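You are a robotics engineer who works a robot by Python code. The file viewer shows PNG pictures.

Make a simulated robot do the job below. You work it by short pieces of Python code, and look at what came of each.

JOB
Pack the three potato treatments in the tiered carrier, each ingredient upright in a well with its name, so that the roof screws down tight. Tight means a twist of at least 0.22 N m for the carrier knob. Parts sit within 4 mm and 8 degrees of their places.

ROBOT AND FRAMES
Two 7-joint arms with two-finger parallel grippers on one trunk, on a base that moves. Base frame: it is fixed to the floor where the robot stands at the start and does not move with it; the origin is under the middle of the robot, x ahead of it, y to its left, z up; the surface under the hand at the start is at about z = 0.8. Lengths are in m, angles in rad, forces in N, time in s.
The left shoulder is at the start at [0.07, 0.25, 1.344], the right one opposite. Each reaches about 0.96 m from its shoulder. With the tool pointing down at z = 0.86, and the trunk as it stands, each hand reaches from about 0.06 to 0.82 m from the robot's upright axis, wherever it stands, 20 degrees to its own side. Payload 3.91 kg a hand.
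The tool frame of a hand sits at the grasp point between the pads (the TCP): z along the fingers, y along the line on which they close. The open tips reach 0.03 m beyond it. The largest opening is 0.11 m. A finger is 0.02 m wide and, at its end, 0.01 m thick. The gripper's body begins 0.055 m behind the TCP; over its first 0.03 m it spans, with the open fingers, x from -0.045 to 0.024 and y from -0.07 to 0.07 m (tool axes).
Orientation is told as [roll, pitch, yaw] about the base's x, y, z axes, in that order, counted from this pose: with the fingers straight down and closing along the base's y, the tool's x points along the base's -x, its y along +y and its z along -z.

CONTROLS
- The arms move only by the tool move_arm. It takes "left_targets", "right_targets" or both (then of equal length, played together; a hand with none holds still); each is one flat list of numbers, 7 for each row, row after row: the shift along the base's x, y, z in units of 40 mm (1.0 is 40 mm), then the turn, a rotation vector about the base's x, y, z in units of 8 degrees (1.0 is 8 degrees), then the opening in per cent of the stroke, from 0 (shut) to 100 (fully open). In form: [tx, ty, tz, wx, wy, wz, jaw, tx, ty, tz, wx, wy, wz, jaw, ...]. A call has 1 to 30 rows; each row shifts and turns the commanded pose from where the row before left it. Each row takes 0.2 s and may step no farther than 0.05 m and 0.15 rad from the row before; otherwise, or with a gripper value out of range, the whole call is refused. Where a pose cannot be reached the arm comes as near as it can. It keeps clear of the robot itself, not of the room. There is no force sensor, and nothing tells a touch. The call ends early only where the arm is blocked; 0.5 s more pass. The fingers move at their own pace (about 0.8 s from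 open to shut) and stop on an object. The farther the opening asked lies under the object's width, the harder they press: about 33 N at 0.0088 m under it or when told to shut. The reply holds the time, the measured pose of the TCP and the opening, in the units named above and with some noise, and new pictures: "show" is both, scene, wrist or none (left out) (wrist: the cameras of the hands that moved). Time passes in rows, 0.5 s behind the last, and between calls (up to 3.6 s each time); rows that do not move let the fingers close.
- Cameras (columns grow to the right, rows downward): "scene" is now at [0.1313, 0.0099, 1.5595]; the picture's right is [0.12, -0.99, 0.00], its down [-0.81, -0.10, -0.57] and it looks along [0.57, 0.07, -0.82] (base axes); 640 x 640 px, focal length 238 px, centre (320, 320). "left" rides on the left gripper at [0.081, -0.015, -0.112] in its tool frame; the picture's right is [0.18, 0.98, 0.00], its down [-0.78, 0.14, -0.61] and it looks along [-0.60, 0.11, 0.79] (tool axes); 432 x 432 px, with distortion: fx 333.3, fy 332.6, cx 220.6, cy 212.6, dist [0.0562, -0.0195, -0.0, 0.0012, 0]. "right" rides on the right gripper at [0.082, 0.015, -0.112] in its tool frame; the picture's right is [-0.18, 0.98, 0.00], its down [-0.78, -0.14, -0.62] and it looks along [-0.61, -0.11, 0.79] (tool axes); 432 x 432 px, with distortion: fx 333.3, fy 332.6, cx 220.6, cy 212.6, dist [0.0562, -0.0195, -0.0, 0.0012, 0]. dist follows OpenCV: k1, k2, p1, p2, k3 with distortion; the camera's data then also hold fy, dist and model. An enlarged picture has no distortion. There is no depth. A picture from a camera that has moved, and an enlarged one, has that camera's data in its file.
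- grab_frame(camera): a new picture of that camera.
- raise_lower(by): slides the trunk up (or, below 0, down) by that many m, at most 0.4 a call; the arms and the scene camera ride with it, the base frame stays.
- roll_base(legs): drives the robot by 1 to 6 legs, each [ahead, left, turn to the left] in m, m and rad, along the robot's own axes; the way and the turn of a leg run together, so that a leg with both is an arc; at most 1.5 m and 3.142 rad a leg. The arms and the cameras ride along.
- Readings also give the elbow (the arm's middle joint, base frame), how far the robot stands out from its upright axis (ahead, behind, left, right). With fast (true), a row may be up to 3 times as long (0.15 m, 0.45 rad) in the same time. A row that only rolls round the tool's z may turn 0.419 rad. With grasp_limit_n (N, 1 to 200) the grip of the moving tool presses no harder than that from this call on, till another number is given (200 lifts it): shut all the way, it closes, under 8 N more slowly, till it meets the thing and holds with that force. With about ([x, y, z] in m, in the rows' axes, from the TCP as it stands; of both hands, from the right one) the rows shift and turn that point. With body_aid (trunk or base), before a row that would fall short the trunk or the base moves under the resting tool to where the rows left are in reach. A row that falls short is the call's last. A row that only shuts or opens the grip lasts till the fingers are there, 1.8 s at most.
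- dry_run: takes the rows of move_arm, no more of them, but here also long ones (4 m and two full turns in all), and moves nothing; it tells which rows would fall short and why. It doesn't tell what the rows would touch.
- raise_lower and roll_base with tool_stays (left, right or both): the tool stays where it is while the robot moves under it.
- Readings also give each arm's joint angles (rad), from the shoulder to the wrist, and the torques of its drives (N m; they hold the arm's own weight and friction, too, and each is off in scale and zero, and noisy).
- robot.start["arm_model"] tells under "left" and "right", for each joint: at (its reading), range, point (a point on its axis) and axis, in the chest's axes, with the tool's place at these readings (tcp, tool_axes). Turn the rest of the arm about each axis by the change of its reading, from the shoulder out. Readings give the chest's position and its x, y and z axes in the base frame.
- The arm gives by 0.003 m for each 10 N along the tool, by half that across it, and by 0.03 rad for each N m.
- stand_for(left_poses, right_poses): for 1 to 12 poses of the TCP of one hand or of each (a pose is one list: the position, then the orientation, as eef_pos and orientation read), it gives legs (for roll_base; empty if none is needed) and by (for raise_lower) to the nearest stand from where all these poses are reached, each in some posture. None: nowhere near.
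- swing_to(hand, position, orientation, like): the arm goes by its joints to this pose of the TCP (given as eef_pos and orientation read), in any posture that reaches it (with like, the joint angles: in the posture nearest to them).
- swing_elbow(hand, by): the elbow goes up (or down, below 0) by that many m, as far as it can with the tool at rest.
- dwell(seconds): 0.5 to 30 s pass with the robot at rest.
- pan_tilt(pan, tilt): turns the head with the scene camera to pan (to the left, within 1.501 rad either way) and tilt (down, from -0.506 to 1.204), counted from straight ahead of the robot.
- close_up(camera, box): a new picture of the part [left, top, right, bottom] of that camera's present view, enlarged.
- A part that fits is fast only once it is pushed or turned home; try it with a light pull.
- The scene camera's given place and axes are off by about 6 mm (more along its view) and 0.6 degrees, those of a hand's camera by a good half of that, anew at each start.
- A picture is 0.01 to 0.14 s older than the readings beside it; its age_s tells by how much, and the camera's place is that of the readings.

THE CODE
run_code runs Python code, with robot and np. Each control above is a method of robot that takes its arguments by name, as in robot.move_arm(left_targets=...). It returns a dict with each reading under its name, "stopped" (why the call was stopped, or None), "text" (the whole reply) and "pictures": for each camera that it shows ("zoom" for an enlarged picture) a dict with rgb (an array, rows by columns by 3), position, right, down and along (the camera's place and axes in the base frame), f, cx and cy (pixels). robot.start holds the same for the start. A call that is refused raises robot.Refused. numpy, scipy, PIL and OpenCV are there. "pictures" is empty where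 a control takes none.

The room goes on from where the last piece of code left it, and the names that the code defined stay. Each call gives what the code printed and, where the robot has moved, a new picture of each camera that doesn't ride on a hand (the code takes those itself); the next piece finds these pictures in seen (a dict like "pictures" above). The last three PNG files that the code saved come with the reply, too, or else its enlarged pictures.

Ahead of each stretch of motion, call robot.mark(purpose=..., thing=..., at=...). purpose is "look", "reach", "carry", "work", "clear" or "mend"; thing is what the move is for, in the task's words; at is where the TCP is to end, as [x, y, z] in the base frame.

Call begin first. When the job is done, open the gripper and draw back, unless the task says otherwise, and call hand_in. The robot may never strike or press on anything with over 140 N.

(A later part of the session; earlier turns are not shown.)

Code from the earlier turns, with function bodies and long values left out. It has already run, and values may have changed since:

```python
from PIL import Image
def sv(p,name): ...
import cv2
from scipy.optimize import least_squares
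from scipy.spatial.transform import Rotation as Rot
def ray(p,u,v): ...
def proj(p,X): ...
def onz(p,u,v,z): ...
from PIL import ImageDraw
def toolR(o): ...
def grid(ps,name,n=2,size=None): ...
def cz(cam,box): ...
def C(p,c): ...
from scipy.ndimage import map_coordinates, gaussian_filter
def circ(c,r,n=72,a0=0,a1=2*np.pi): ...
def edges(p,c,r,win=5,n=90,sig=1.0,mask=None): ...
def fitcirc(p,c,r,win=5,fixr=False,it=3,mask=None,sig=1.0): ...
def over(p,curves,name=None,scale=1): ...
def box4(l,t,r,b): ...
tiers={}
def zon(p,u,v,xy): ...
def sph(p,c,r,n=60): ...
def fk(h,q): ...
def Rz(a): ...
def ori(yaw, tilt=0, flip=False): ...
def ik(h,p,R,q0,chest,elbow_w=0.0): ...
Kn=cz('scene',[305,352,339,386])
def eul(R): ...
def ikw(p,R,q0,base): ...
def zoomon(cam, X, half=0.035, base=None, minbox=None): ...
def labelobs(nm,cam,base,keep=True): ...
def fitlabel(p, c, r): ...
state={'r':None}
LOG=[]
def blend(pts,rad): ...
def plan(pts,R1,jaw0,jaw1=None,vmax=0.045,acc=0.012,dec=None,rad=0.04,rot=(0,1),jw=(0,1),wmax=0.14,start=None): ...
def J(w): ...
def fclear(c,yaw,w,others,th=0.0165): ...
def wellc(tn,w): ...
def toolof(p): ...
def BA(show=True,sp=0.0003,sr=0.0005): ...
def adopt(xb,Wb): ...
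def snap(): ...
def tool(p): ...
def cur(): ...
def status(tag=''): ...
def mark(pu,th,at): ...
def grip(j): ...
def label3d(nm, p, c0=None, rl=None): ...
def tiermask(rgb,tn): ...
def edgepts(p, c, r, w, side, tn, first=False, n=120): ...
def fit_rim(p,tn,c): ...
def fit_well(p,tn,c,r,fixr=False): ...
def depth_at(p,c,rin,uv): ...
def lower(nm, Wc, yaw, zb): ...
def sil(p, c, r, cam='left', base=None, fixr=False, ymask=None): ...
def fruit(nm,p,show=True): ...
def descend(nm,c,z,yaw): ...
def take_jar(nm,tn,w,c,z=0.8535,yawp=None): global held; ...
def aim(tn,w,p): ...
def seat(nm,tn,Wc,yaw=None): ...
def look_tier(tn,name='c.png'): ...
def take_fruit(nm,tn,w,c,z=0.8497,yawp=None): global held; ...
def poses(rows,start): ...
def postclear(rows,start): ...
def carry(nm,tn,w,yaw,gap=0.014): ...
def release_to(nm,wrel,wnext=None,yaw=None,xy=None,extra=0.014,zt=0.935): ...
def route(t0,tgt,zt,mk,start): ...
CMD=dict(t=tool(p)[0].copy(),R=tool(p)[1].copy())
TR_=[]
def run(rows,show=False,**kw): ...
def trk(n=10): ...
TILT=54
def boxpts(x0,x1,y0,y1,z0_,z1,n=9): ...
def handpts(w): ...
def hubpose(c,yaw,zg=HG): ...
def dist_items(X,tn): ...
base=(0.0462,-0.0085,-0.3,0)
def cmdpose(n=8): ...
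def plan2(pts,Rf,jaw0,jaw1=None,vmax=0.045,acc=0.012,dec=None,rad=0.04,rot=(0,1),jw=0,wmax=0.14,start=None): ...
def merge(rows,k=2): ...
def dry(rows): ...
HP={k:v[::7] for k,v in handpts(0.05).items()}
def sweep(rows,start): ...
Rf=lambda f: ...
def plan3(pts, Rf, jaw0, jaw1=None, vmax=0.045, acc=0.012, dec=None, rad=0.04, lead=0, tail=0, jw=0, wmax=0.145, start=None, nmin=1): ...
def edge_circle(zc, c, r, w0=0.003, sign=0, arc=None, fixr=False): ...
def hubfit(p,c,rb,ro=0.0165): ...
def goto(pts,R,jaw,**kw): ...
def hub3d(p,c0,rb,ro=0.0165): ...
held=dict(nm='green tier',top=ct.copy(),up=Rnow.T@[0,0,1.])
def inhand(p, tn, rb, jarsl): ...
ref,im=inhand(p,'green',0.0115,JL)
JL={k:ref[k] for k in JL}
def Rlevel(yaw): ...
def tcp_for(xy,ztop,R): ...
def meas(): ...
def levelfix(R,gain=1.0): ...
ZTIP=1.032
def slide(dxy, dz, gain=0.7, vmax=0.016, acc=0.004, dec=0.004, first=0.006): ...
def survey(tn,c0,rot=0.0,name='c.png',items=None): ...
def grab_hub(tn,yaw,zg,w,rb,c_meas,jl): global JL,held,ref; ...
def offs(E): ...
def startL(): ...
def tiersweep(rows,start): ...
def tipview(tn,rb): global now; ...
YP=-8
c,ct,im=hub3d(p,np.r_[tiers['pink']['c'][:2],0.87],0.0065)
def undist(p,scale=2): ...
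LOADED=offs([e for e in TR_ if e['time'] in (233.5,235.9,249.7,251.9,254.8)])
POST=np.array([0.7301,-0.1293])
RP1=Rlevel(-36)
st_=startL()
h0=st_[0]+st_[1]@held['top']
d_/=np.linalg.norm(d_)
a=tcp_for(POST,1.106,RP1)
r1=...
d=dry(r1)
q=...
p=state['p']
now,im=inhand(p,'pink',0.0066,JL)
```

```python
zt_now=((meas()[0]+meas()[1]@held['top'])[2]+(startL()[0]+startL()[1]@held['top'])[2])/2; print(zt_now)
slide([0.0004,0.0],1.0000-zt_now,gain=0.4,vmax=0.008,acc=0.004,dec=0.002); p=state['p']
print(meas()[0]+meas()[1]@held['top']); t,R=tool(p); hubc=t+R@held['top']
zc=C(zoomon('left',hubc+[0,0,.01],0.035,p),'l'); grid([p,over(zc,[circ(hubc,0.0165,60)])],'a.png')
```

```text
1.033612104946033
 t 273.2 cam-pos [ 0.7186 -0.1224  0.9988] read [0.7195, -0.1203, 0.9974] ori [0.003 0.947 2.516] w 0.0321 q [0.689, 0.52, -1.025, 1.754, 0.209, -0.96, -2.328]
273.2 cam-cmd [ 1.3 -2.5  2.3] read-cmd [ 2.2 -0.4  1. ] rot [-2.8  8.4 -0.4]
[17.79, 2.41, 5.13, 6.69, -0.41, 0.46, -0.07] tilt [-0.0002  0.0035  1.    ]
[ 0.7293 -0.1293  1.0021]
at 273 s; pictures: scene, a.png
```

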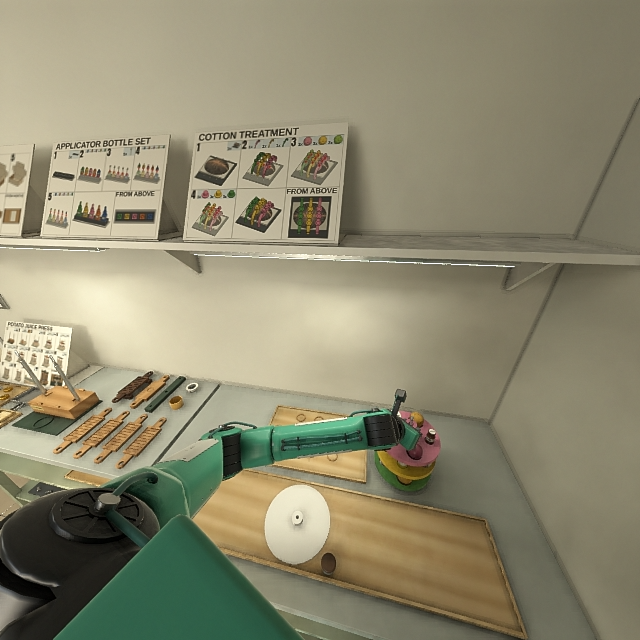

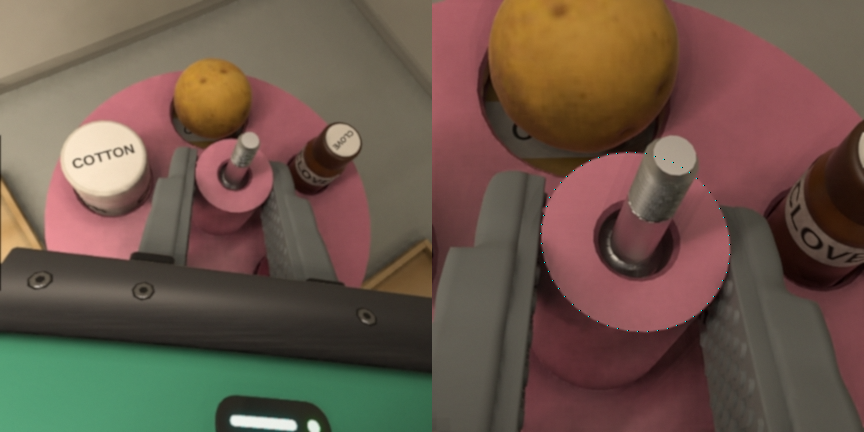

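```python
S_=robot.grab_frame(camera='scene')['pictures']['scene']
zc=C(zoomon('scene',[0.495,0.155,0.82],0.11,S_),'s'); cr,r_,e,n=fitcirc(zc,[0.4945,0.155,0.8135],0.09,5); print('roof',cr,r_,e)
ROOF=cr.copy(); YR=-70
mark('clear','pink tier',meas()[0]-0.07*meas()[1][:,2])
run(grip(J(0.043))); st_=cmdpose(4); back=st_[0]-0.07*st_[1][:,2]; pre=np.r_[ROOF[:2],0.885]
Rf=lambda f:ori(-36+(YR+36)*f,TILT*(1-f))@Rz(np.pi*(1-f))
rows=plan3([back,np.r_[pre[:2]+[0.03,-0.04],1.02],pre],Rf,J(0.043),vmax=0.04,acc=0.012,dec=0.008,rad=[0.02,0.08],lead=5,tail=1,wmax=0.148,start=st_)
X=np.vstack(list(HP.values())); w=1
for t,R in poses(rows,st_)[9:]:
    P=t+X@R.T; rr=np.hypot(*(P[:,:2]-POST).T); w=min(w,np.hypot(np.maximum(rr-0.09,0),np.maximum(P[:,2]-1.0,0)).min())
d=dry(rows); print(len(rows),sweep(rows[3:],poses(rows[:3],st_)[-1]),round(w,3),d); assert 'every' in d and w>0.015 and len(rows)<=30
mark('reach','roof',np.r_[ROOF[:2],0.844]); run(rows); status(pre); trk(1); p=state['p']
zc=C(zoomon('left',np.r_[ROOF[:2],0.822],0.028,p),'l'); grid([p,over(zc,[circ(np.r_[ROOF[:2],0.8255],0.015,40)])],'a.png')
survey('pink',[0.7325,-0.129,0.953],rot=np.radians(-28))
```

```text
roof [0.4946 0.1538 0.8135] 0.08959375893334708 7.54677495636985e-05
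28 (array([1.   , 1.009, 1.01 , 1.005, 0.999, 0.995, 0.991, 0.988, 0.986, 0.984, 0.982, 0.981, 0.979, 0.973, 0.965, 0.955, 0.943, 0.929, 0.915, 0.899,
       0.884, 0.873, 0.864, 0.858, 0.856]), np.float64(0.028)) 0.0 every row is in reach
Traceback (most recent call last):
  File "code103", line 12, in <module>
    d=dry(rows); print(len(rows),sweep(rows[3:],poses(rows[:3],st_)[-1]),round(w,3),d); assert 'every' in d and w>0.015 and len(rows)<=30
                                                                                               ^^^^^^^^^^^^^^^^^^^^^^^^^^^^^^^^^^^^^^^^^^
AssertionError
at 274 s; pictures: scene, 751_zoom.png
```

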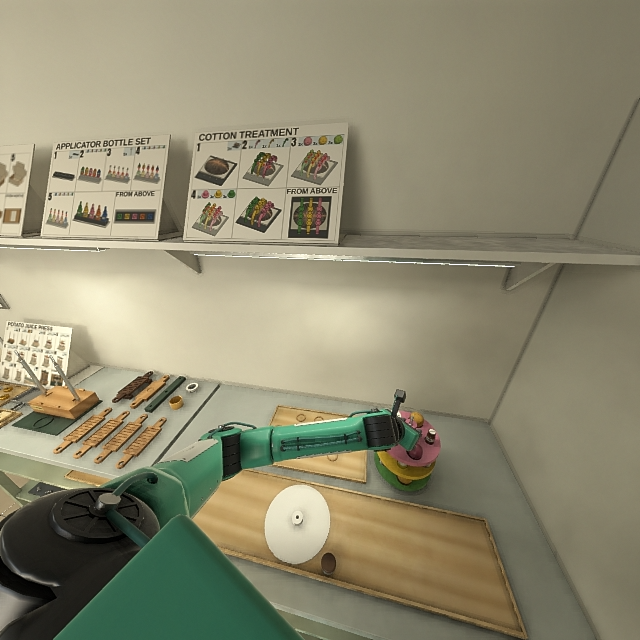

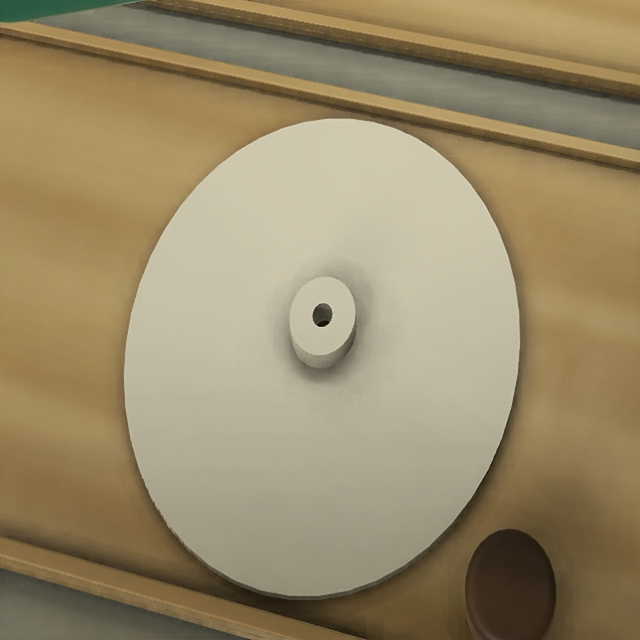

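```python
st_=cmdpose(4); back=st_[0]-0.09*st_[1][:,2]
rows=plan3([back,np.r_[pre[:2]+[0.025,-0.035],1.04],pre],Rf,J(0.043),vmax=0.04,acc=0.014,dec=0.008,rad=[0.025,0.09],lead=5,tail=1,wmax=0.148,start=st_)
ws=[]
for t,R in poses(rows,st_)[2::3]:
    P=t+X@R.T; rr=np.hypot(*(P[:,:2]-POST).T); ws.append(np.hypot(np.maximum(rr-0.09,0),np.maximum(P[:,2]-0.996,0)).min())
d=dry(rows); print(len(rows),np.round(ws,3),d); assert 'every' in d and min(ws[5:])>0.02 and len(rows)<=30
mark('reach','roof',np.r_[ROOF[:2],0.844]); run(rows); status(pre); trk(1); p=state['p']
zc=C(zoomon('left',np.r_[ROOF[:2],0.822],0.028,p),'l'); grid([p,over(zc,[circ(np.r_[ROOF[:2],0.8255],0.015,40)])],'a.png')
survey('pink',[0.7325,-0.129,0.953],rot=np.radians(-28))
```

```text
28 [0.    0.    0.    0.008 0.019 0.024 0.025 0.036 0.048 0.059 0.07  0.083 0.097 0.113 0.13  0.146 0.161 0.176 0.191 0.196 0.196 0.197 0.196 0.199
 0.204 0.21  0.214 0.215] every row is in reach
[0.4946 0.1538 0.885 ] t 279.8 cam-pos [0.4942 0.1546 0.8854] read [0.4951, 0.1544, 0.8843] ori [-0.002  0.004 -1.225] w 0.0428 q [-0.044, 0.679, -0.4, 2.126, 0.606, -1.744, -0.286]
279.8 cam-cmd [ 1.1 -0.8  1.7] read-cmd [ 2.  -1.   0.5] rot [-0.9 -2.7  2.9]
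pink rim [ 0.7327 -0.1297  0.953 ] 0.00013 80
   onion [ 0.2 -1.9] 1.9
   aloe [ 0.8 -1. ] 1.3
   cotton1 [-0.6 -0.5] 0.7
   clove [ 1.1 -1. ] 1.5
   potato1 [-2.9  0.2] 2.9
at 280 s; pictures: scene, a.png, c.png
```

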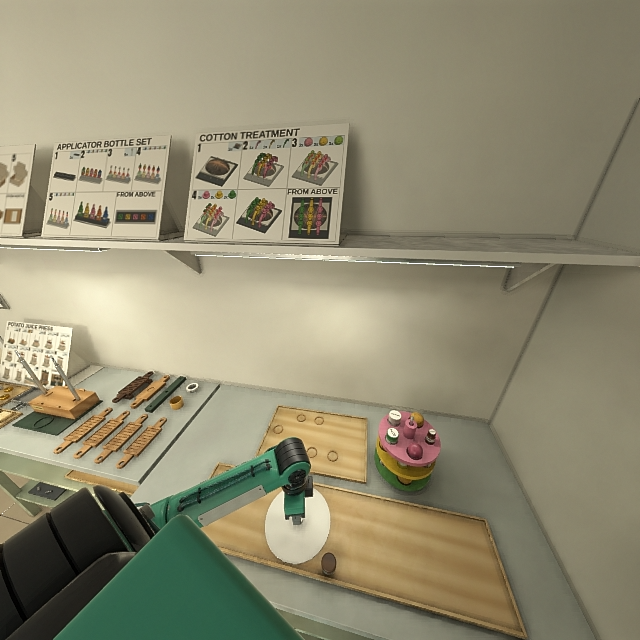

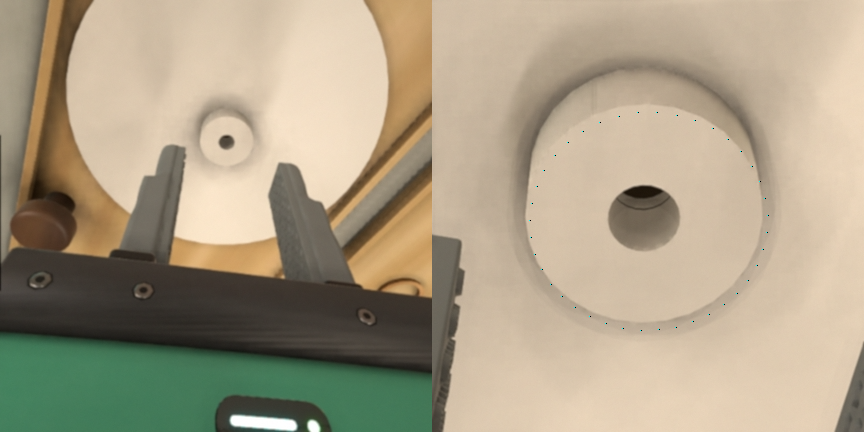

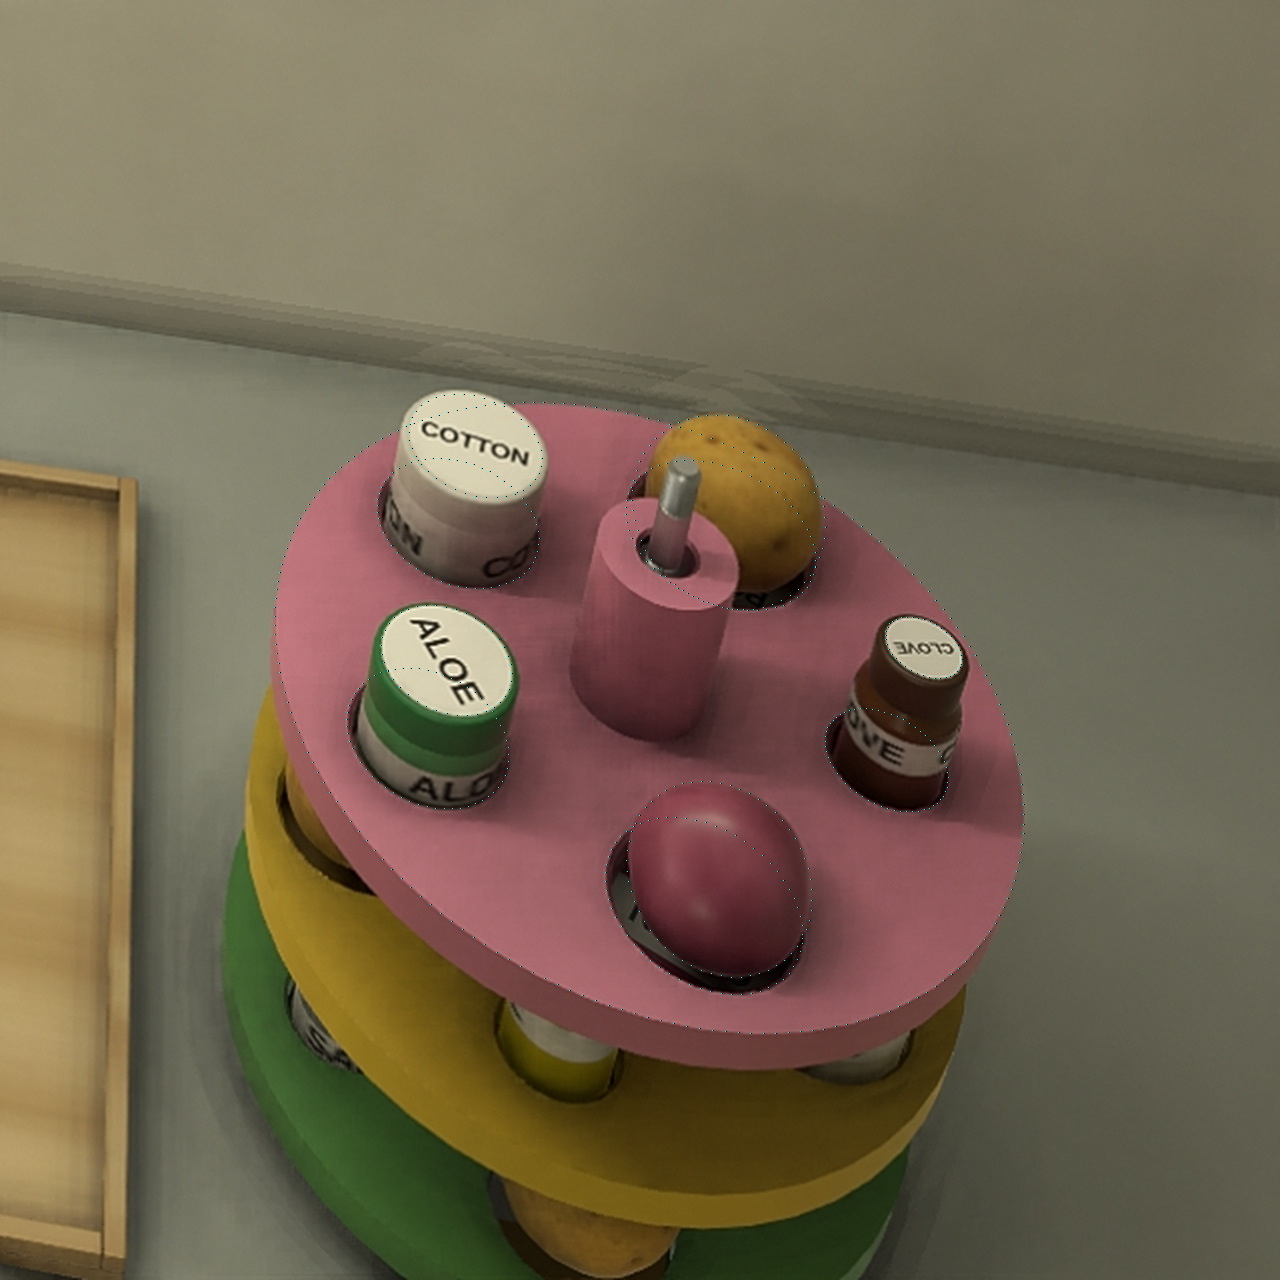

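```python
zc=C(zoomon('left',np.r_[ROOF[:2],0.822],0.028,p),'l'); c0=onz(zc,212,217,0.8255)
cb,r1,e1,n1=edge_circle(zc,c0,0.0045,0.0015,1); co,r2,e2,n2=edge_circle(zc,cb,0.015,0.001,0,fixr=False); print(cb,r1,e1,n1,co,r2,e2,n2)
zf=C(cz('left',[0,0,432,432]),'l')
E=edges(zf,np.r_[cb[:2],0.8135],0.09,win=6,n=180); D=np.array([ray(zf,u,v)[1] for u,v in E]); O=zf['position']
s=least_squares(lambda s:np.linalg.norm((O+D*((s[2]-O[2])/D[:,2])[:,None])[:,:2]-s[:2],axis=1)-0.09,np.r_[cb[:2],0.8135],loss='cauchy',f_scale=0.0002,x_scale=.001); print('plate',s.x,np.median(np.abs(s.fun)))
print('hub top on plate axis',zon(zc,*proj(zc,cb)[0],s.x))
zk=cz('left',[0,175,90,265]); zkc=C(zk,'l'); Image.fromarray(zk['rgb']).resize((864,864),Image.LANCZOS).save('a.png')
S_=robot.grab_frame(camera='scene')['pictures']['scene']; zk2=cz('scene',[312,547,346,581]); sv(zk2,'b.png')
pp_=LOG[-2][2]; q=C(undist(pp_,2),'l'); t,R=tool(pp_); hub=t+R@held['top']; a=tiers['pink']['ang']['potato']+np.radians(-28); W=np.r_[hub[:2],hub[2]-0.048]+0.059*np.array([np.cos(a),np.sin(a),0])
sv({'rgb':over(q,[sph(q,W+[0,0,0.0125],0.0215,90),circ(W,0.024,60)])['rgb'][60:360,280:580]},'c.png')
```

```text
[0.4935 0.1545 0.8255] 0.004473774488867203 2.9979930014825858e-05 91 [0.4934 0.1545 0.8255] 0.014864087514876922 2.8596636575353718e-05 83
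plate [0.4938 0.1542 0.8127] 8.233662754896648e-05
hub top on plate axis (np.float64(0.8247323709214094), np.float64(0.00010458936298043958))
at 280 s; pictures: a.png, b.png, c.png
```

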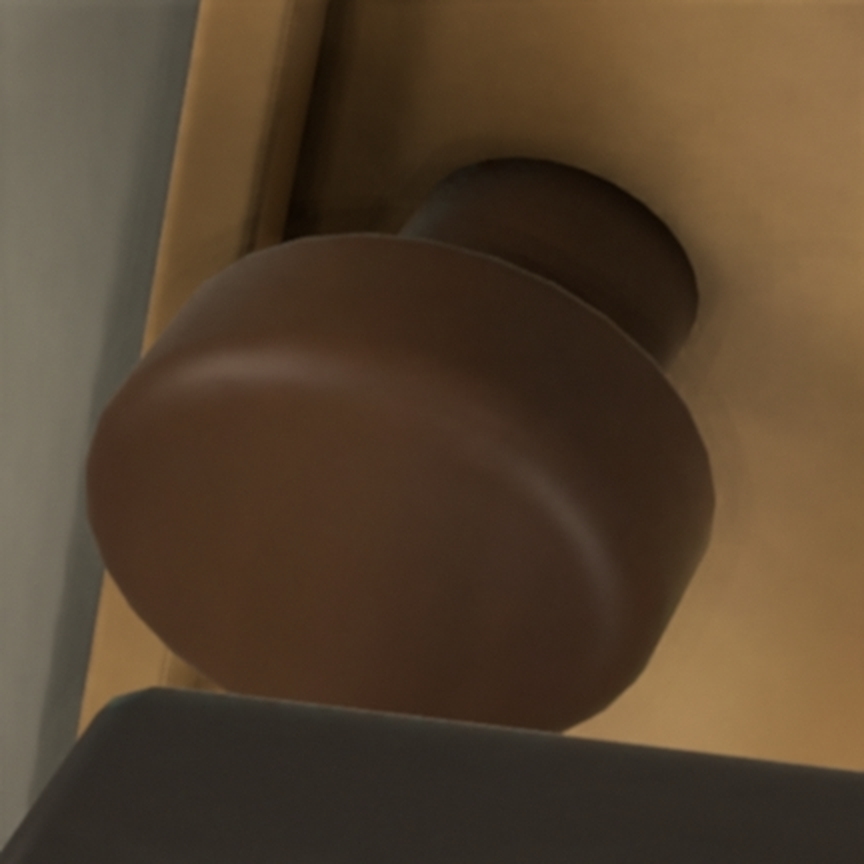

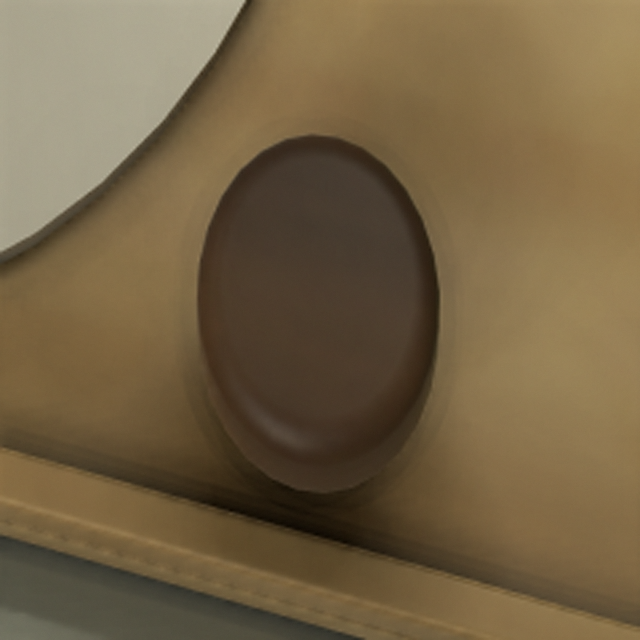

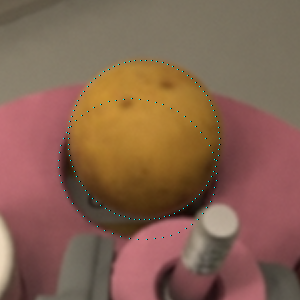

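```python
def roof3d(p,c0):
    zc=C(zoomon('left',c0,0.024,p),'l'); cb,r1,e1,n1=edge_circle(zc,c0,0.0045,0.003,1); O=zc['position']; c=O+(cb-O)*0.00451/r1
    co,r2,e2,n2=edge_circle(zc,c,0.015,0.001,0); t,R=tool(p); print('bore',r1,n1,'outer',r2,n2,(co-c)*1000)
    return c,R.T@(c-t),over(zc,[circ(c,0.0045,30),circ(co,r2,60)]),zc,cb
t,R=tool(p); tc,Rc=cmdpose(3); rxy=np.array([0.4938,0.1543])+((tc-t)[:2])*0.5
tgt=np.r_[rxy+[0,0.0004],0.8428]
run(plan3([np.r_[tgt[:2],0.87],tgt],lambda f:ori(YR),J(0.043),vmax=0.012,acc=0.007,dec=0.004,rad=0.005,start=(tc,Rc))); status(tgt); trk(1); print(state['r']['left_joint torques'])
c,ct,im,_,_=roof3d(state['p'],np.r_[rxy,0.8245]); print(c,ct); assert abs(ct[0])<0.003 and abs(ct[1])<0.003 and ct[2]<0.021
Rb_=meas()[1]
run(grip(0),grasp_limit_n=22); status(); p=state['p']; c,ct,im,zc,cb=roof3d(p,c); print(c,ct)
u=Rot.from_matrix([Rb_,meas()[1]]).mean().as_matrix().T@[0,0,1.]; print(u); grid([p,im],'a.png')
```

```text
[0.4937 0.1544 0.8428] t 281.3 cam-pos [0.4949 0.1544 0.8425] read [0.4943, 0.1544, 0.8407] ori [ 0.005  0.001 -1.225] w 0.0428 q [-0.066, 0.661, -0.438, 2.037, 0.55, -1.639, -0.312]
281.3 cam-cmd [ 2.  -1.3  1.5] read-cmd [ 1.5 -1.3 -0.3] rot [ 0.3  0.1 -2.1]
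[6.87, 5.39, 3.02, 8.13, -0.04, -0.02, -0.04]
bore 0.0045469257747949516 91 outer 0.014892430094264556 81 [-0.0116  0.0247  0.    ]
[0.4942 0.1543 0.8256] [ 0.0001 -0.0008  0.017 ]
 t 282.4 cam-pos [0.4943 0.1542 0.8431] read [0.4945, 0.1543, 0.841] ori [ 0.007 -0.006 -1.216] w 0.0283 q [-0.07, 0.661, -0.435, 2.039, 0.548, -1.632, -0.307]
bore 0.004525977753437929 91 outer 0.01486087168354472 64 [-0.0083  0.0257  0.    ]
[0.4943 0.1544 0.826 ] [ 0.0003 -0.      0.0171]
[-0.0008  0.0061 -1.    ]
at 282 s; pictures: scene, a.png
```

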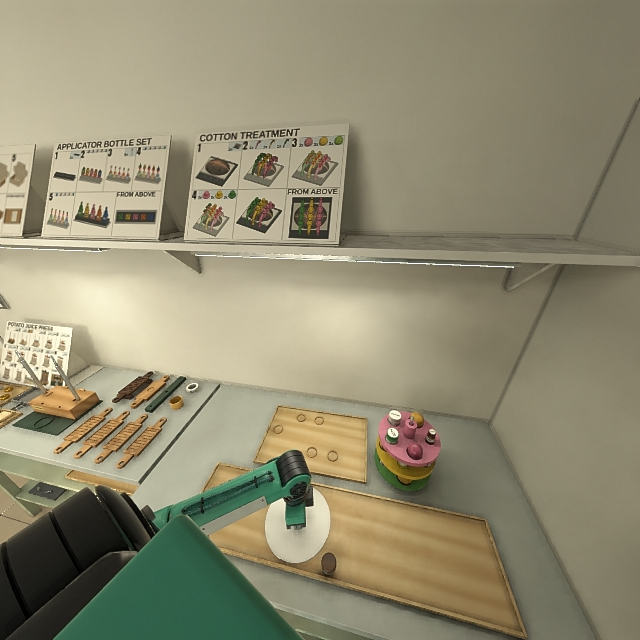

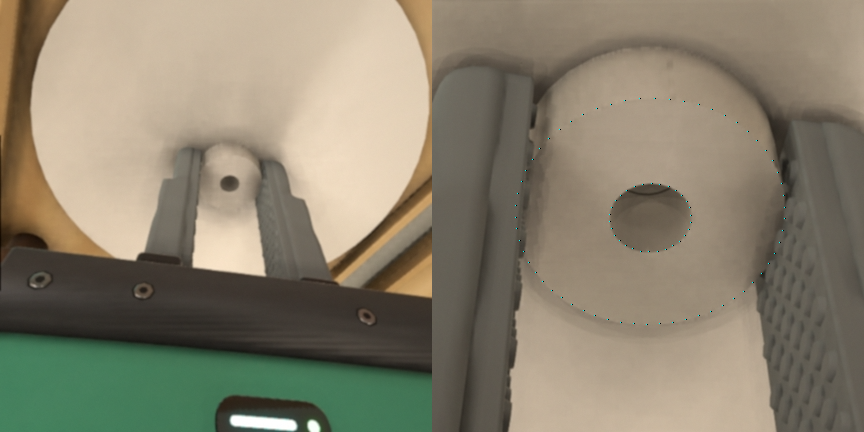

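```python
def plate_in_hand(p,c_t,n_t=np.array([0,0,-1.]),free=False):
    # the roof's rim as a circle in the tool frame
    t,R=tool(p); zf=C(cz('left',[0,0,432,432]),'l'); cw=t+R@c_t
    E=edges(zf,cw,0.09,win=4,n=240); D=np.array([ray(zf,u,v)[1] for u,v in E])@R; O=R.T@(zf['position']-t)
    def f(s):
        n=np.array([s[3],s[4],-1.]) if free else n_t; n=n/np.linalg.norm(n); P=O+D*(((s[:3]-O)@n)/(D@n))[:,None]; return np.linalg.norm(P-s[:3],axis=1)-0.09
    s=least_squares(f,np.r_[c_t,n_t[:2]] if free else c_t,loss='cauchy',f_scale=0.0002,x_scale=.001); return s.x,int((np.abs(s.fun)<0.0003).sum())
pc_,n=plate_in_hand(p,np.array([0,0,0.030]),u/np.linalg.norm(u)); print('plate',pc_,n)
t,R=tool(p); O=R.T@(zc['position']-t); dd=R.T@(cb-zc['position']); top=O+dd*((pc_[2]-0.012-O[2])/dd[2]); print('hub top',top)
print(plate_in_hand(p,pc_,free=True))
held=dict(nm='roof',top=np.array([(top[0]+pc_[0])/2,0,top[2]]),up=np.array([-0.0008,0,-1.])); PC0=pc_
def Rv(yaw):
    R=ori(yaw); u=R@held['up']; return Rot.from_rotvec(np.cross(u,[0,0,1.])).as_matrix()@R
VERT=offs([e for e in TR_ if 204<e['time']<217 or e['time']>279]); print(VERT)
def startV(): return CMD['t']+VERT[0],Rot.from_rotvec(VERT[1]).as_matrix()@CMD['R']
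POST=np.array([0.7298,-0.1294]); YRP=-40; RR=Rv(YRP); st_=startV(); d_=POST-ROOF[:2]; d_/=np.linalg.norm(d_)
a=tcp_for(POST,ZTIP+0.016+0.008,RR); hi=a[2]+0.012
r1=plan3([np.r_[st_[0][:2],0.93],np.r_[a[:2]-0.20*d_,hi],np.r_[a[:2],hi],a],lambda f:Rv(YR+(YRP-YR)*f),0,vmax=0.04,acc=0.007,dec=0.005,rad=[0.05,0.06,0.01],lead=3,tail=4,start=st_)
w=1
for t,R in poses(r1,st_):
    h=t+R@held['top']; dd=np.hypot(*(h[:2]-POST)); zb=h[2]-0.016
    if zb<1.005: w=min(w,dd-0.18)
    if zb<ZTIP+0.005: w=min(w,dd-0.095)
d=dry(r1); print(len(r1),round(w,3),d,a)
```

```text
plate [-0.0001 -0.      0.0298] 127
hub top [-0.0001  0.0001  0.0178]
(array([-0.0001, -0.0001,  0.0298, -0.001 ,  0.0044]), 126)
(array([ 0.0009, -0.0013,  0.0007]), array([ 0.0003, -0.0036,  0.0011]))
20 0.072 every row is in reach [ 0.7297 -0.1293  1.0738]
at 282 s; pictures: scene, 783_zoom.png, 784_zoom.png
```

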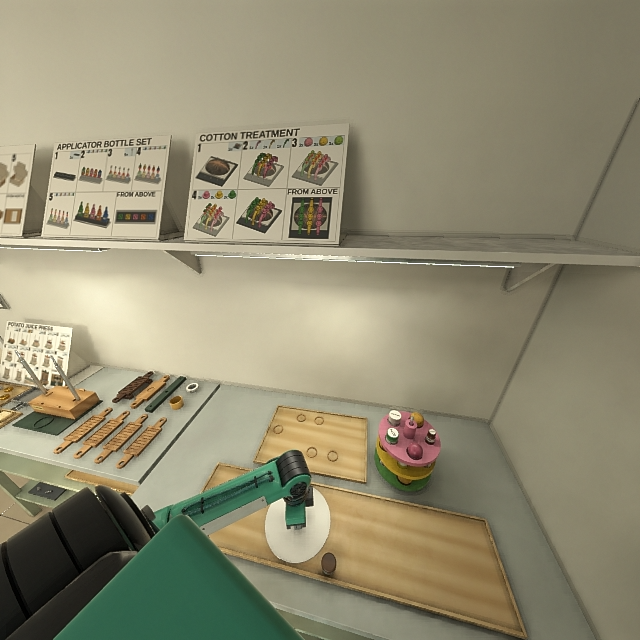

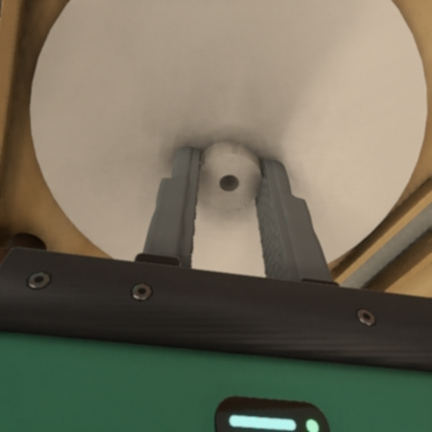

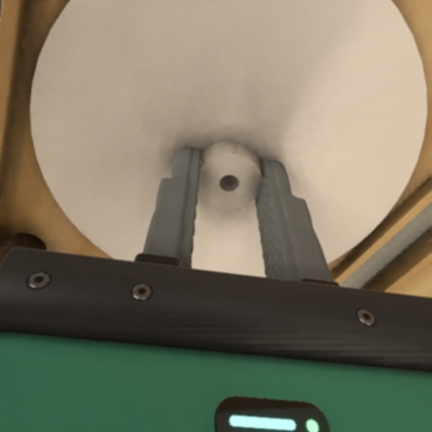

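```python
Kc=C(Kn,'s'); K2=C(zk2,'s')
def knobsurf(s):
    x_,y_,zb,rn,z1,z2,rh,f=s; a=np.linspace(0,2*np.pi,48,endpoint=False); ring=lambda r,z:np.c_[x_+r*np.cos(a),y_+r*np.sin(a),np.full(48,z)]
    head=np.vstack([ring(rh,z1)]+[ring(rh-f+f*np.cos(t),z2-f+f*np.sin(t)) for t in np.linspace(0,np.pi/2,5)]); neck=np.vstack([ring(rn,zb),ring(rn,z1)]); return head,neck
def sdist(p,X,pts):
    h=cv2.convexHull(proj(p,X).astype(np.float32)*16); return np.array([cv2.pointPolygonTest(h,(float(u*16),float(v*16)),True)/16 for u,v in pts])
hp=np.array([(88,470),(100,410),(170,325),(240,258),(350,233),(480,255),(580,300),(680,400),(715,500),(700,575),(640,680),(105,570),(165,650)])/2
npts=np.array([(410,225),(455,172),(520,157),(600,180),(670,230),(698,295),(680,350)])/2
s1=[(234,295),(250,240),(324,201),(395,240),(411,300),(395,355),(325,387),(255,355)]; s2=[(197,300),(215,200),(312,134),(410,200),(440,310),(412,430),(325,492),(225,425)]
def f(s):
    s=np.r_[s[:2],0.809,s[2:]]; H_,N_=knobsurf(s); return np.r_[sdist(zkc,H_,hp)/3,sdist(zkc,N_,npts)/3,sdist(Kc,H_,s1)/2,sdist(K2,H_,s2)/2,(s[7]-0.003)/0.001]
sk=least_squares(f,[0.422,0.074,0.011,0.826,0.84,0.018,0.003],x_scale=.001,diff_step=None,jac='3-point',method='trf') if False else None
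from scipy.optimize import minimize
x0=np.array([0.422,0.074,0.011,0.826,0.84,0.018,0.003]); g=lambda y:f(x0+y*0.001)
def jac(y): return np.array([(g(y+0.05*e)-g(y-0.05*e))/0.1 for e in np.eye(7)]).T
sk=least_squares(g,np.zeros(7),jac=jac); KN=x0+sk.x*0.001; print(KN,np.abs(sk.fun).max()); print('gap to roof',np.hypot(*(KN[:2]-[0.4943,0.1543]))-0.09-KN[5])
H_,N_=knobsurf(np.r_[KN[:2],0.809,KN[2:]]); grid([over(zkc,[H_,N_]),{'rgb':np.array(Image.fromarray(over(K2,[H_])['rgb']).resize((432,432)))}],'a.png')
```

```text
[0.4225 0.0501 0.0098 0.8299 0.843  0.0178 0.0022] 3.6397308476089334
gap to roof 0.018795198226519295
at 282 s; pictures: a.png
```

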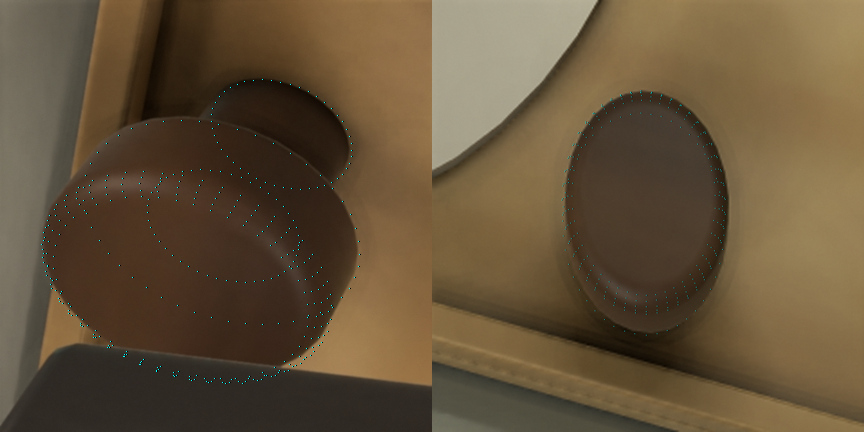

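```python
mark('carry','roof',tcp_for(POST,1.018,RR))
run(r1); status(a); trk(1); p=state['p']; print(state['r']['left_joint torques'])
pf,n=plate_in_hand(p,PC0,free=True); print('plate in hand',pf,n)
t0,R0_=meas(); print('hub',t0+R0_@held['top'],'cmd-based',startV()[0]+startV()[1]@held['top'],'tilt',R0_@np.array([pf[3],pf[4],-1]))
S_=robot.grab_frame(camera='scene')['pictures']['scene']; zs=zoomon('scene',np.r_[POST,1.0],0.15,S_); sv(zs,'b.png'); sv(p,'a.png')
```

```text
[ 0.7297 -0.1293  1.0738] t 286.7 cam-pos [ 0.7299 -0.1299  1.0747] read [0.7313, -0.129, 1.0734] ori [-0.003 -0.003 -0.698] w 0.0282 q [1.204, 0.307, -1.162, 1.29, 1.147, -1.733, 0.475]
286.7 cam-cmd [ 1.1 -1.9  1.6] read-cmd [ 2.5 -1.   0.3] rot [-1.  -2.6  1.7]
[27.21, -0.13, 5.81, 4.92, 0.04, 0.04, -0.04]
plate in hand [-0.0002 -0.      0.0299 -0.0012  0.0061] 121
hub [ 0.7302 -0.1297  1.0571] cmd-based [ 0.7298 -0.1294  1.056 ] tilt [0.0046 0.0071 1.    ]
at 287 s; pictures: scene, b.png, a.png
```

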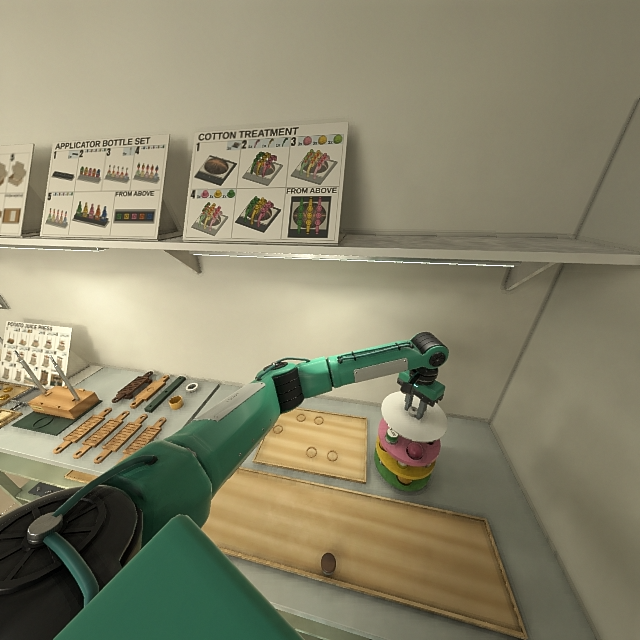

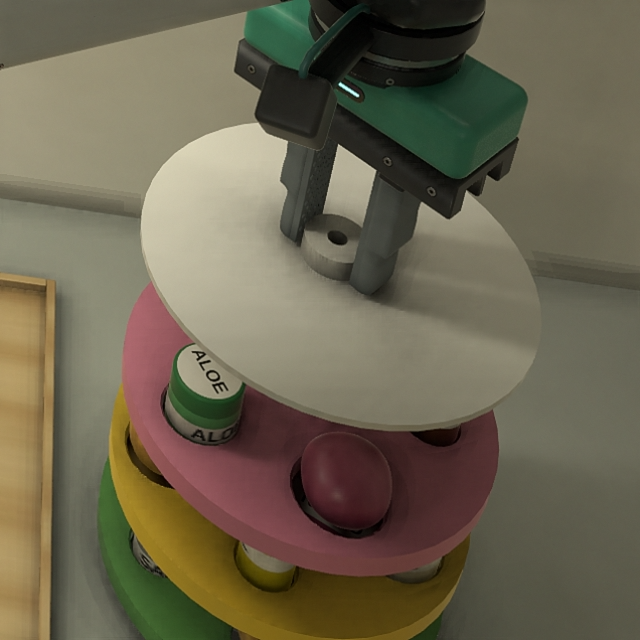

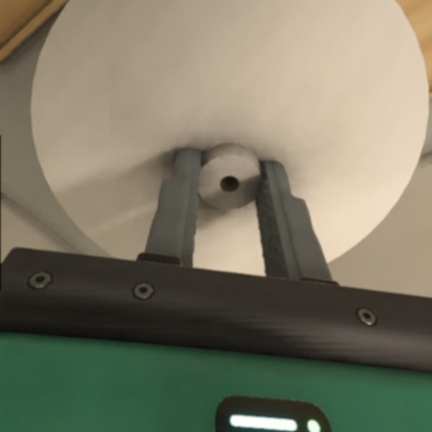

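```python
zsc=C(zs,'s'); cp,r_,e,n=fitcirc(zsc,[0.7327,-0.1295,0.953],0.09,3,fixr=True,mask=lambda a:100<a<260); print('pink rim',cp,e,n)
for z in (1.055,1.056,1.057): print(z,onz(zsc,337,237,z),fitcirc(zsc,[0.733,-0.1295,z-0.012],0.09,3,fixr=True)[0])
```

```text
pink rim [ 0.733  -0.1296  0.953 ] 0.00011511068233376054 39
1.055 [ 0.734  -0.1288  1.055 ] [ 0.7337 -0.1292  1.043 ]
1.056 [ 0.733  -0.1286  1.056 ] [ 0.7329 -0.1288  1.044 ]
1.057 [ 0.732  -0.1283  1.057 ] [ 0.7321 -0.1284  1.045 ]
at 287 s; pictures: none, as the robot has not moved
```

```python
slide([-0.0002,-0.0003],-0.0145,gain=0.6,vmax=0.004,acc=0.003,dec=0.003,first=0.003); p=state['p']
pf,n=plate_in_hand(p,PC0,free=True); print('plate in hand',pf,n); t0,R0_=meas(); print('hub',t0+R0_@held['top'],'cmd-based',startV()[0]+startV()[1]@held['top'])
t,R=tool(p); sv(zoomon('left',t+R@held['top'],0.02,p),'a.png')
```

```text
t 288.0 cam-pos [ 0.7298 -0.13    1.0599] read [0.7302, -0.1299, 1.0578] ori [-0.001 -0.002 -0.699] w 0.0282 q [1.183, 0.305, -1.169, 1.281, 1.133, -1.71, 0.469]
288.0 cam-cmd [ 1.2 -1.6  1.3] read-cmd [ 1.6 -1.5 -0.8] rot [-1.  -3.4 -0.2]
[27.87, -0.08, 5.55, 5.36, -0.03, 0.04, 0.0] tilt [-0.0002  0.0019  1.    ]
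plate in hand [-0.0003 -0.      0.0299 -0.0034  0.0066] 121
hub [ 0.7296 -0.1302  1.0419] cmd-based [ 0.7296 -0.1297  1.0415]
at 288 s; pictures: scene, a.png
```

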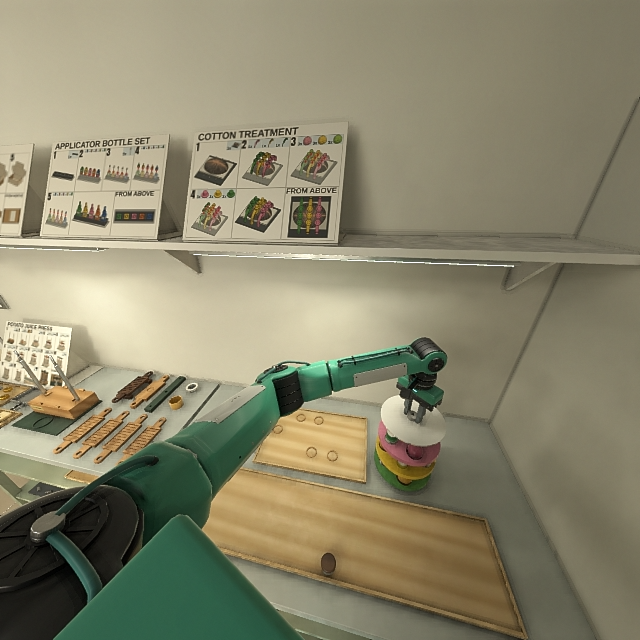

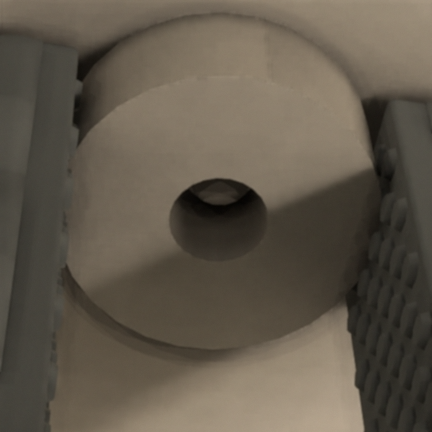

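```python
slide([0.0001,0.0002],-0.0248,gain=0.4,vmax=0.007,acc=0.004,dec=0.002,first=0.003); p=state['p']
pf,n=plate_in_hand(p,PC0,free=True); print('plate in hand',pf,n); t0,R0_=meas(); print('hub',t0+R0_@held['top'],'cmd-based',startV()[0]+startV()[1]@held['top'])
t,R=tool(p); zr=zoomon('left',t+R@held['top']+[0,0,.005],0.022,p); Image.fromarray(zr['rgb']).resize((864,864),Image.LANCZOS).save('a.png')
```

```text
t 289.4 cam-pos [ 0.7316 -0.1298  1.038 ] read [0.7318, -0.1292, 1.0353] ori [ 0.001 -0.005 -0.698] w 0.0282 q [1.166, 0.305, -1.199, 1.264, 1.124, -1.665, 0.463]
289.4 cam-cmd [ 2.9 -1.7  4.2] read-cmd [ 3.1 -1.   1.5] rot [-2.5 -6.7  1.3]
[25.1, -0.76, 4.09, 4.09, 0.17, -0.15, -0.12] tilt [-0.0032  0.0021  1.    ]
plate in hand [-0.0003 -0.      0.0299 -0.0024  0.0056] 120
hub [ 0.7313 -0.1298  1.0196] cmd-based [ 0.7297 -0.1295  1.0167]
at 289 s; pictures: scene, a.png
```

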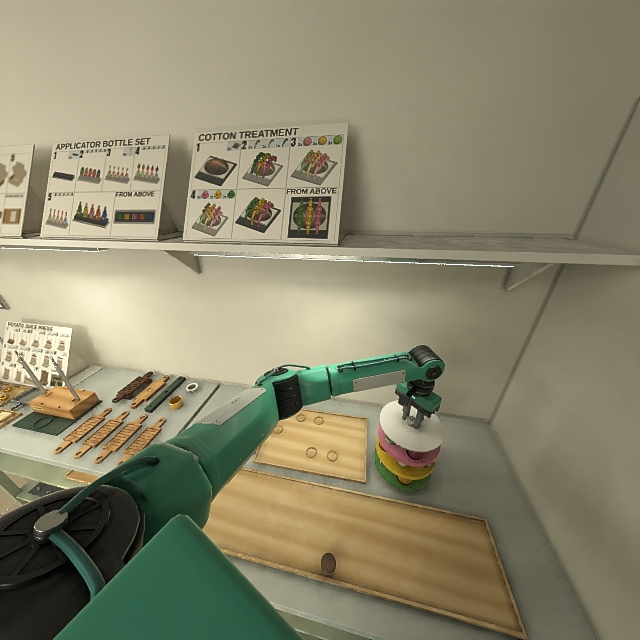

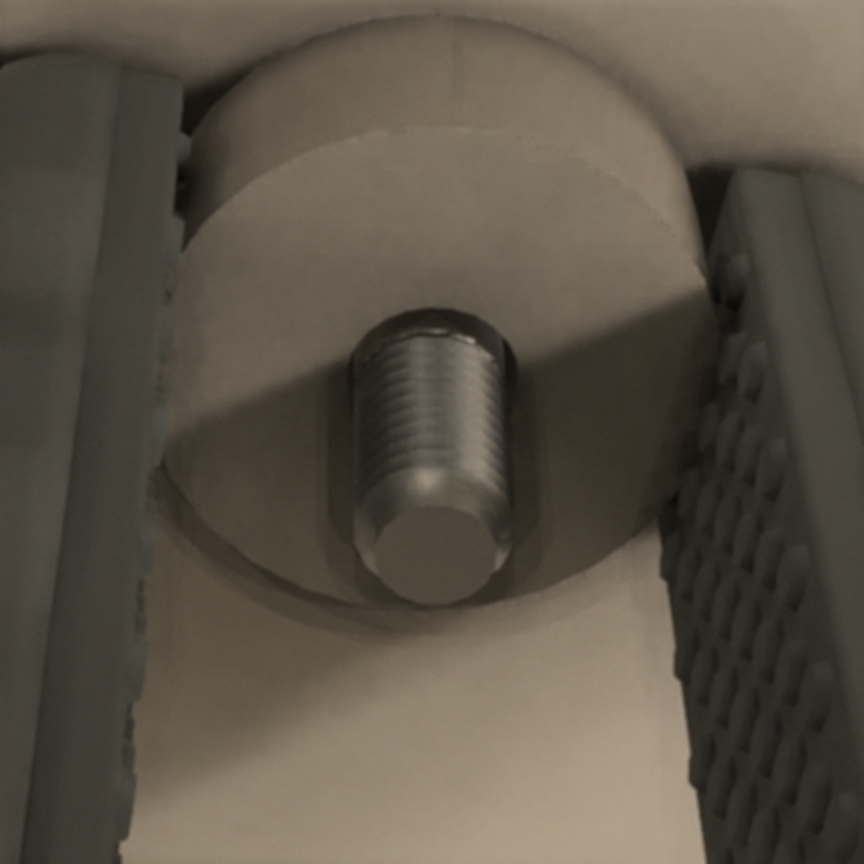

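```python
zrc=C(zr,'l'); hb=t+R@held['top']; print('tip above roof hub',zon(zrc,218,277.5,onz(zrc,217,187,hb[2]))[0]-hb[2])
KNOB=np.array([0.4225,0.0501]); YK=45; pre=np.r_[KNOB,0.895]
mark('clear','roof',np.r_[POST,1.085]); run(grip(J(0.042)))
st_=startV(); d_=KNOB-POST; d_/=np.linalg.norm(d_)
rows=plan3([np.r_[POST,1.10],np.r_[POST+0.2*d_,1.09],np.r_[KNOB,0.96],pre],lambda f:ori(YRP+(YK-YRP)*f),J(0.042),J(0.05),vmax=0.045,acc=0.01,dec=0.008,rad=[0.02,0.06,0.04],lead=3,tail=1,jw=0.3,start=st_)
ws=[]
for t,R in poses(rows,st_)[2::3]:
    P=t+X@R.T; rr=np.hypot(*(P[:,:2]-POST).T); ws.append(np.hypot(np.maximum(rr-0.09,0),np.maximum(P[:,2]-1.006,0)).min())
d=dry(rows); print(len(rows),np.round(ws,3),d); assert 'every' in d and min(ws[3:])>0.03
mark('reach','carrier knob',np.r_[KNOB,0.850]); run(rows); status(pre); trk(1); p=state['p']
zk3=C(zoomon('left',np.r_[KNOB,0.833],0.03,p),'l'); H_,N_=knobsurf(np.r_[KN[:2],0.809,KN[2:]]); grid([p,over(zk3,[H_[:48],H_[48:96],N_[:48]])],'a.png')
S_=robot.grab_frame(camera='scene')['pictures']['scene']; zs=zoomon('scene',np.r_[POST,0.95],0.15,S_); sv(zs,'b.png')
```

```text
tip above roof hub 0.015687724939460468
17 [0.006 0.022 0.047 0.064 0.062 0.06  0.073 0.094 0.118 0.134 0.14  0.156 0.17  0.178 0.181 0.183 0.183] every row is in reach
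[0.4225 0.0501 0.895 ] t 293.9 cam-pos [0.423  0.0504 0.8967] read [0.4252, 0.0514, 0.8959] ori [0.003 0.001 0.784] w 0.05 q [0.585, 0.794, -1.314, 2.217, 0.756, -1.574, 2.41]
293.9 cam-cmd [ 1.4 -1.   2.4] read-cmd [3.6 0.  1.6] rot [ 5.   3.3 -0.3]
at 294 s; pictures: scene, a.png, b.png
```

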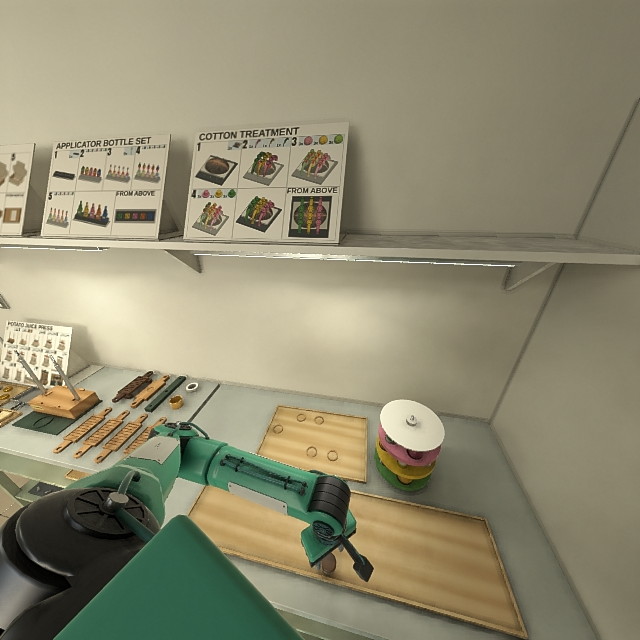

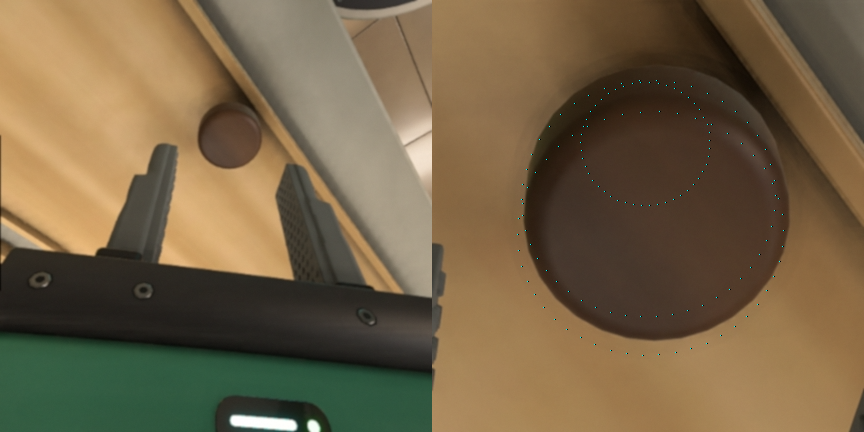

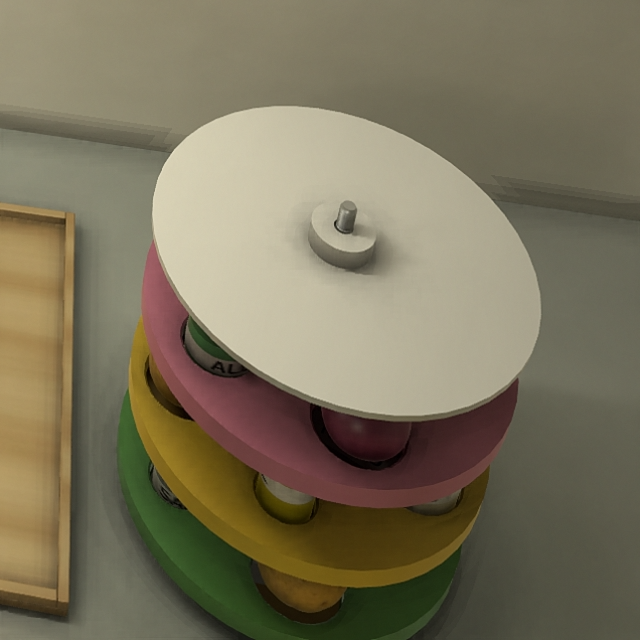

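```python
def silpts(zc,X,win=25,sel=None):
    h=cv2.convexHull(proj(zc,X).astype(np.float32))[:,0]; c=h.mean(0); im=gaussian_filter(np.log(zc['rgb'].astype(float)+6),(1.2,1.2,0)); out=[]
    an=np.arctan2(*(h-c).T[::-1]); o=np.argsort(an); rr=np.linalg.norm(h-c,axis=1)
    for a in np.linspace(-np.pi,np.pi,40,endpoint=False):
        if sel is not None and not sel(np.degrees(a)): continue
        r0=np.interp(a,an[o],rr[o],period=2*np.pi); t=np.arange(r0-win,r0+win,.5); U=c+np.outer(t,[np.cos(a),np.sin(a)])-.5
        if U.min()<0 or U.max()>im.shape[0]-1: continue
        pr=np.stack([map_coordinates(im[...,k],[U[:,1],U[:,0]],order=1) for k in range(3)],-1); g=np.linalg.norm(np.gradient(pr,axis=0),axis=1); out.append(U[np.argmax(g)]+.5)
    return np.array(out)
s3=silpts(zk3,H_,22)
def f(s):
    k=np.r_[s[:2],0.809,s[2:7]]; H1,N1=knobsurf(k); sh=lambda v:np.r_[v,0]
    return np.r_[sdist(zkc,H1+sh(s[7:9]),hp)/3,sdist(zkc,N1+sh(s[7:9]),npts)/3,sdist(Kc,H1+sh(s[9:11]),s1)/2,sdist(K2,H1+sh(s[11:13]),s2)/2,sdist(zk3,H1,s3)/3,(s[6]-0.003)/0.002,s[7:13]/0.0012]
x0=np.r_[KN,np.zeros(6)]; g=lambda y:f(x0+y*0.001)
def jac(y): return np.array([(g(y+0.05*e)-g(y-0.05*e))/0.1 for e in np.eye(len(y))]).T
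sk=least_squares(g,np.zeros(13),jac=jac,loss='soft_l1'); KN2=x0+sk.x*0.001; print(KN2,np.abs(sk.fun).max())
H_,N_=knobsurf(np.r_[KN2[:2],0.809,KN2[2:7]]); im=Image.fromarray(over(zk3,[H_[:48],H_[48:96],H_[-48:]],scale=2)['rgb']); dd=ImageDraw.Draw(im)
for u,v in s3*2: dd.ellipse([u-2,v-2,u+2,v+2],outline='red')
im.save('a.png')
```

```text
[0.4207 0.0491 0.01   0.8291 0.8426 0.0178 0.004  0.0011 0.0006 0.0023 0.0013 0.0026 0.0007] 2.1960823935313374
at 294 s; pictures: a.png
```

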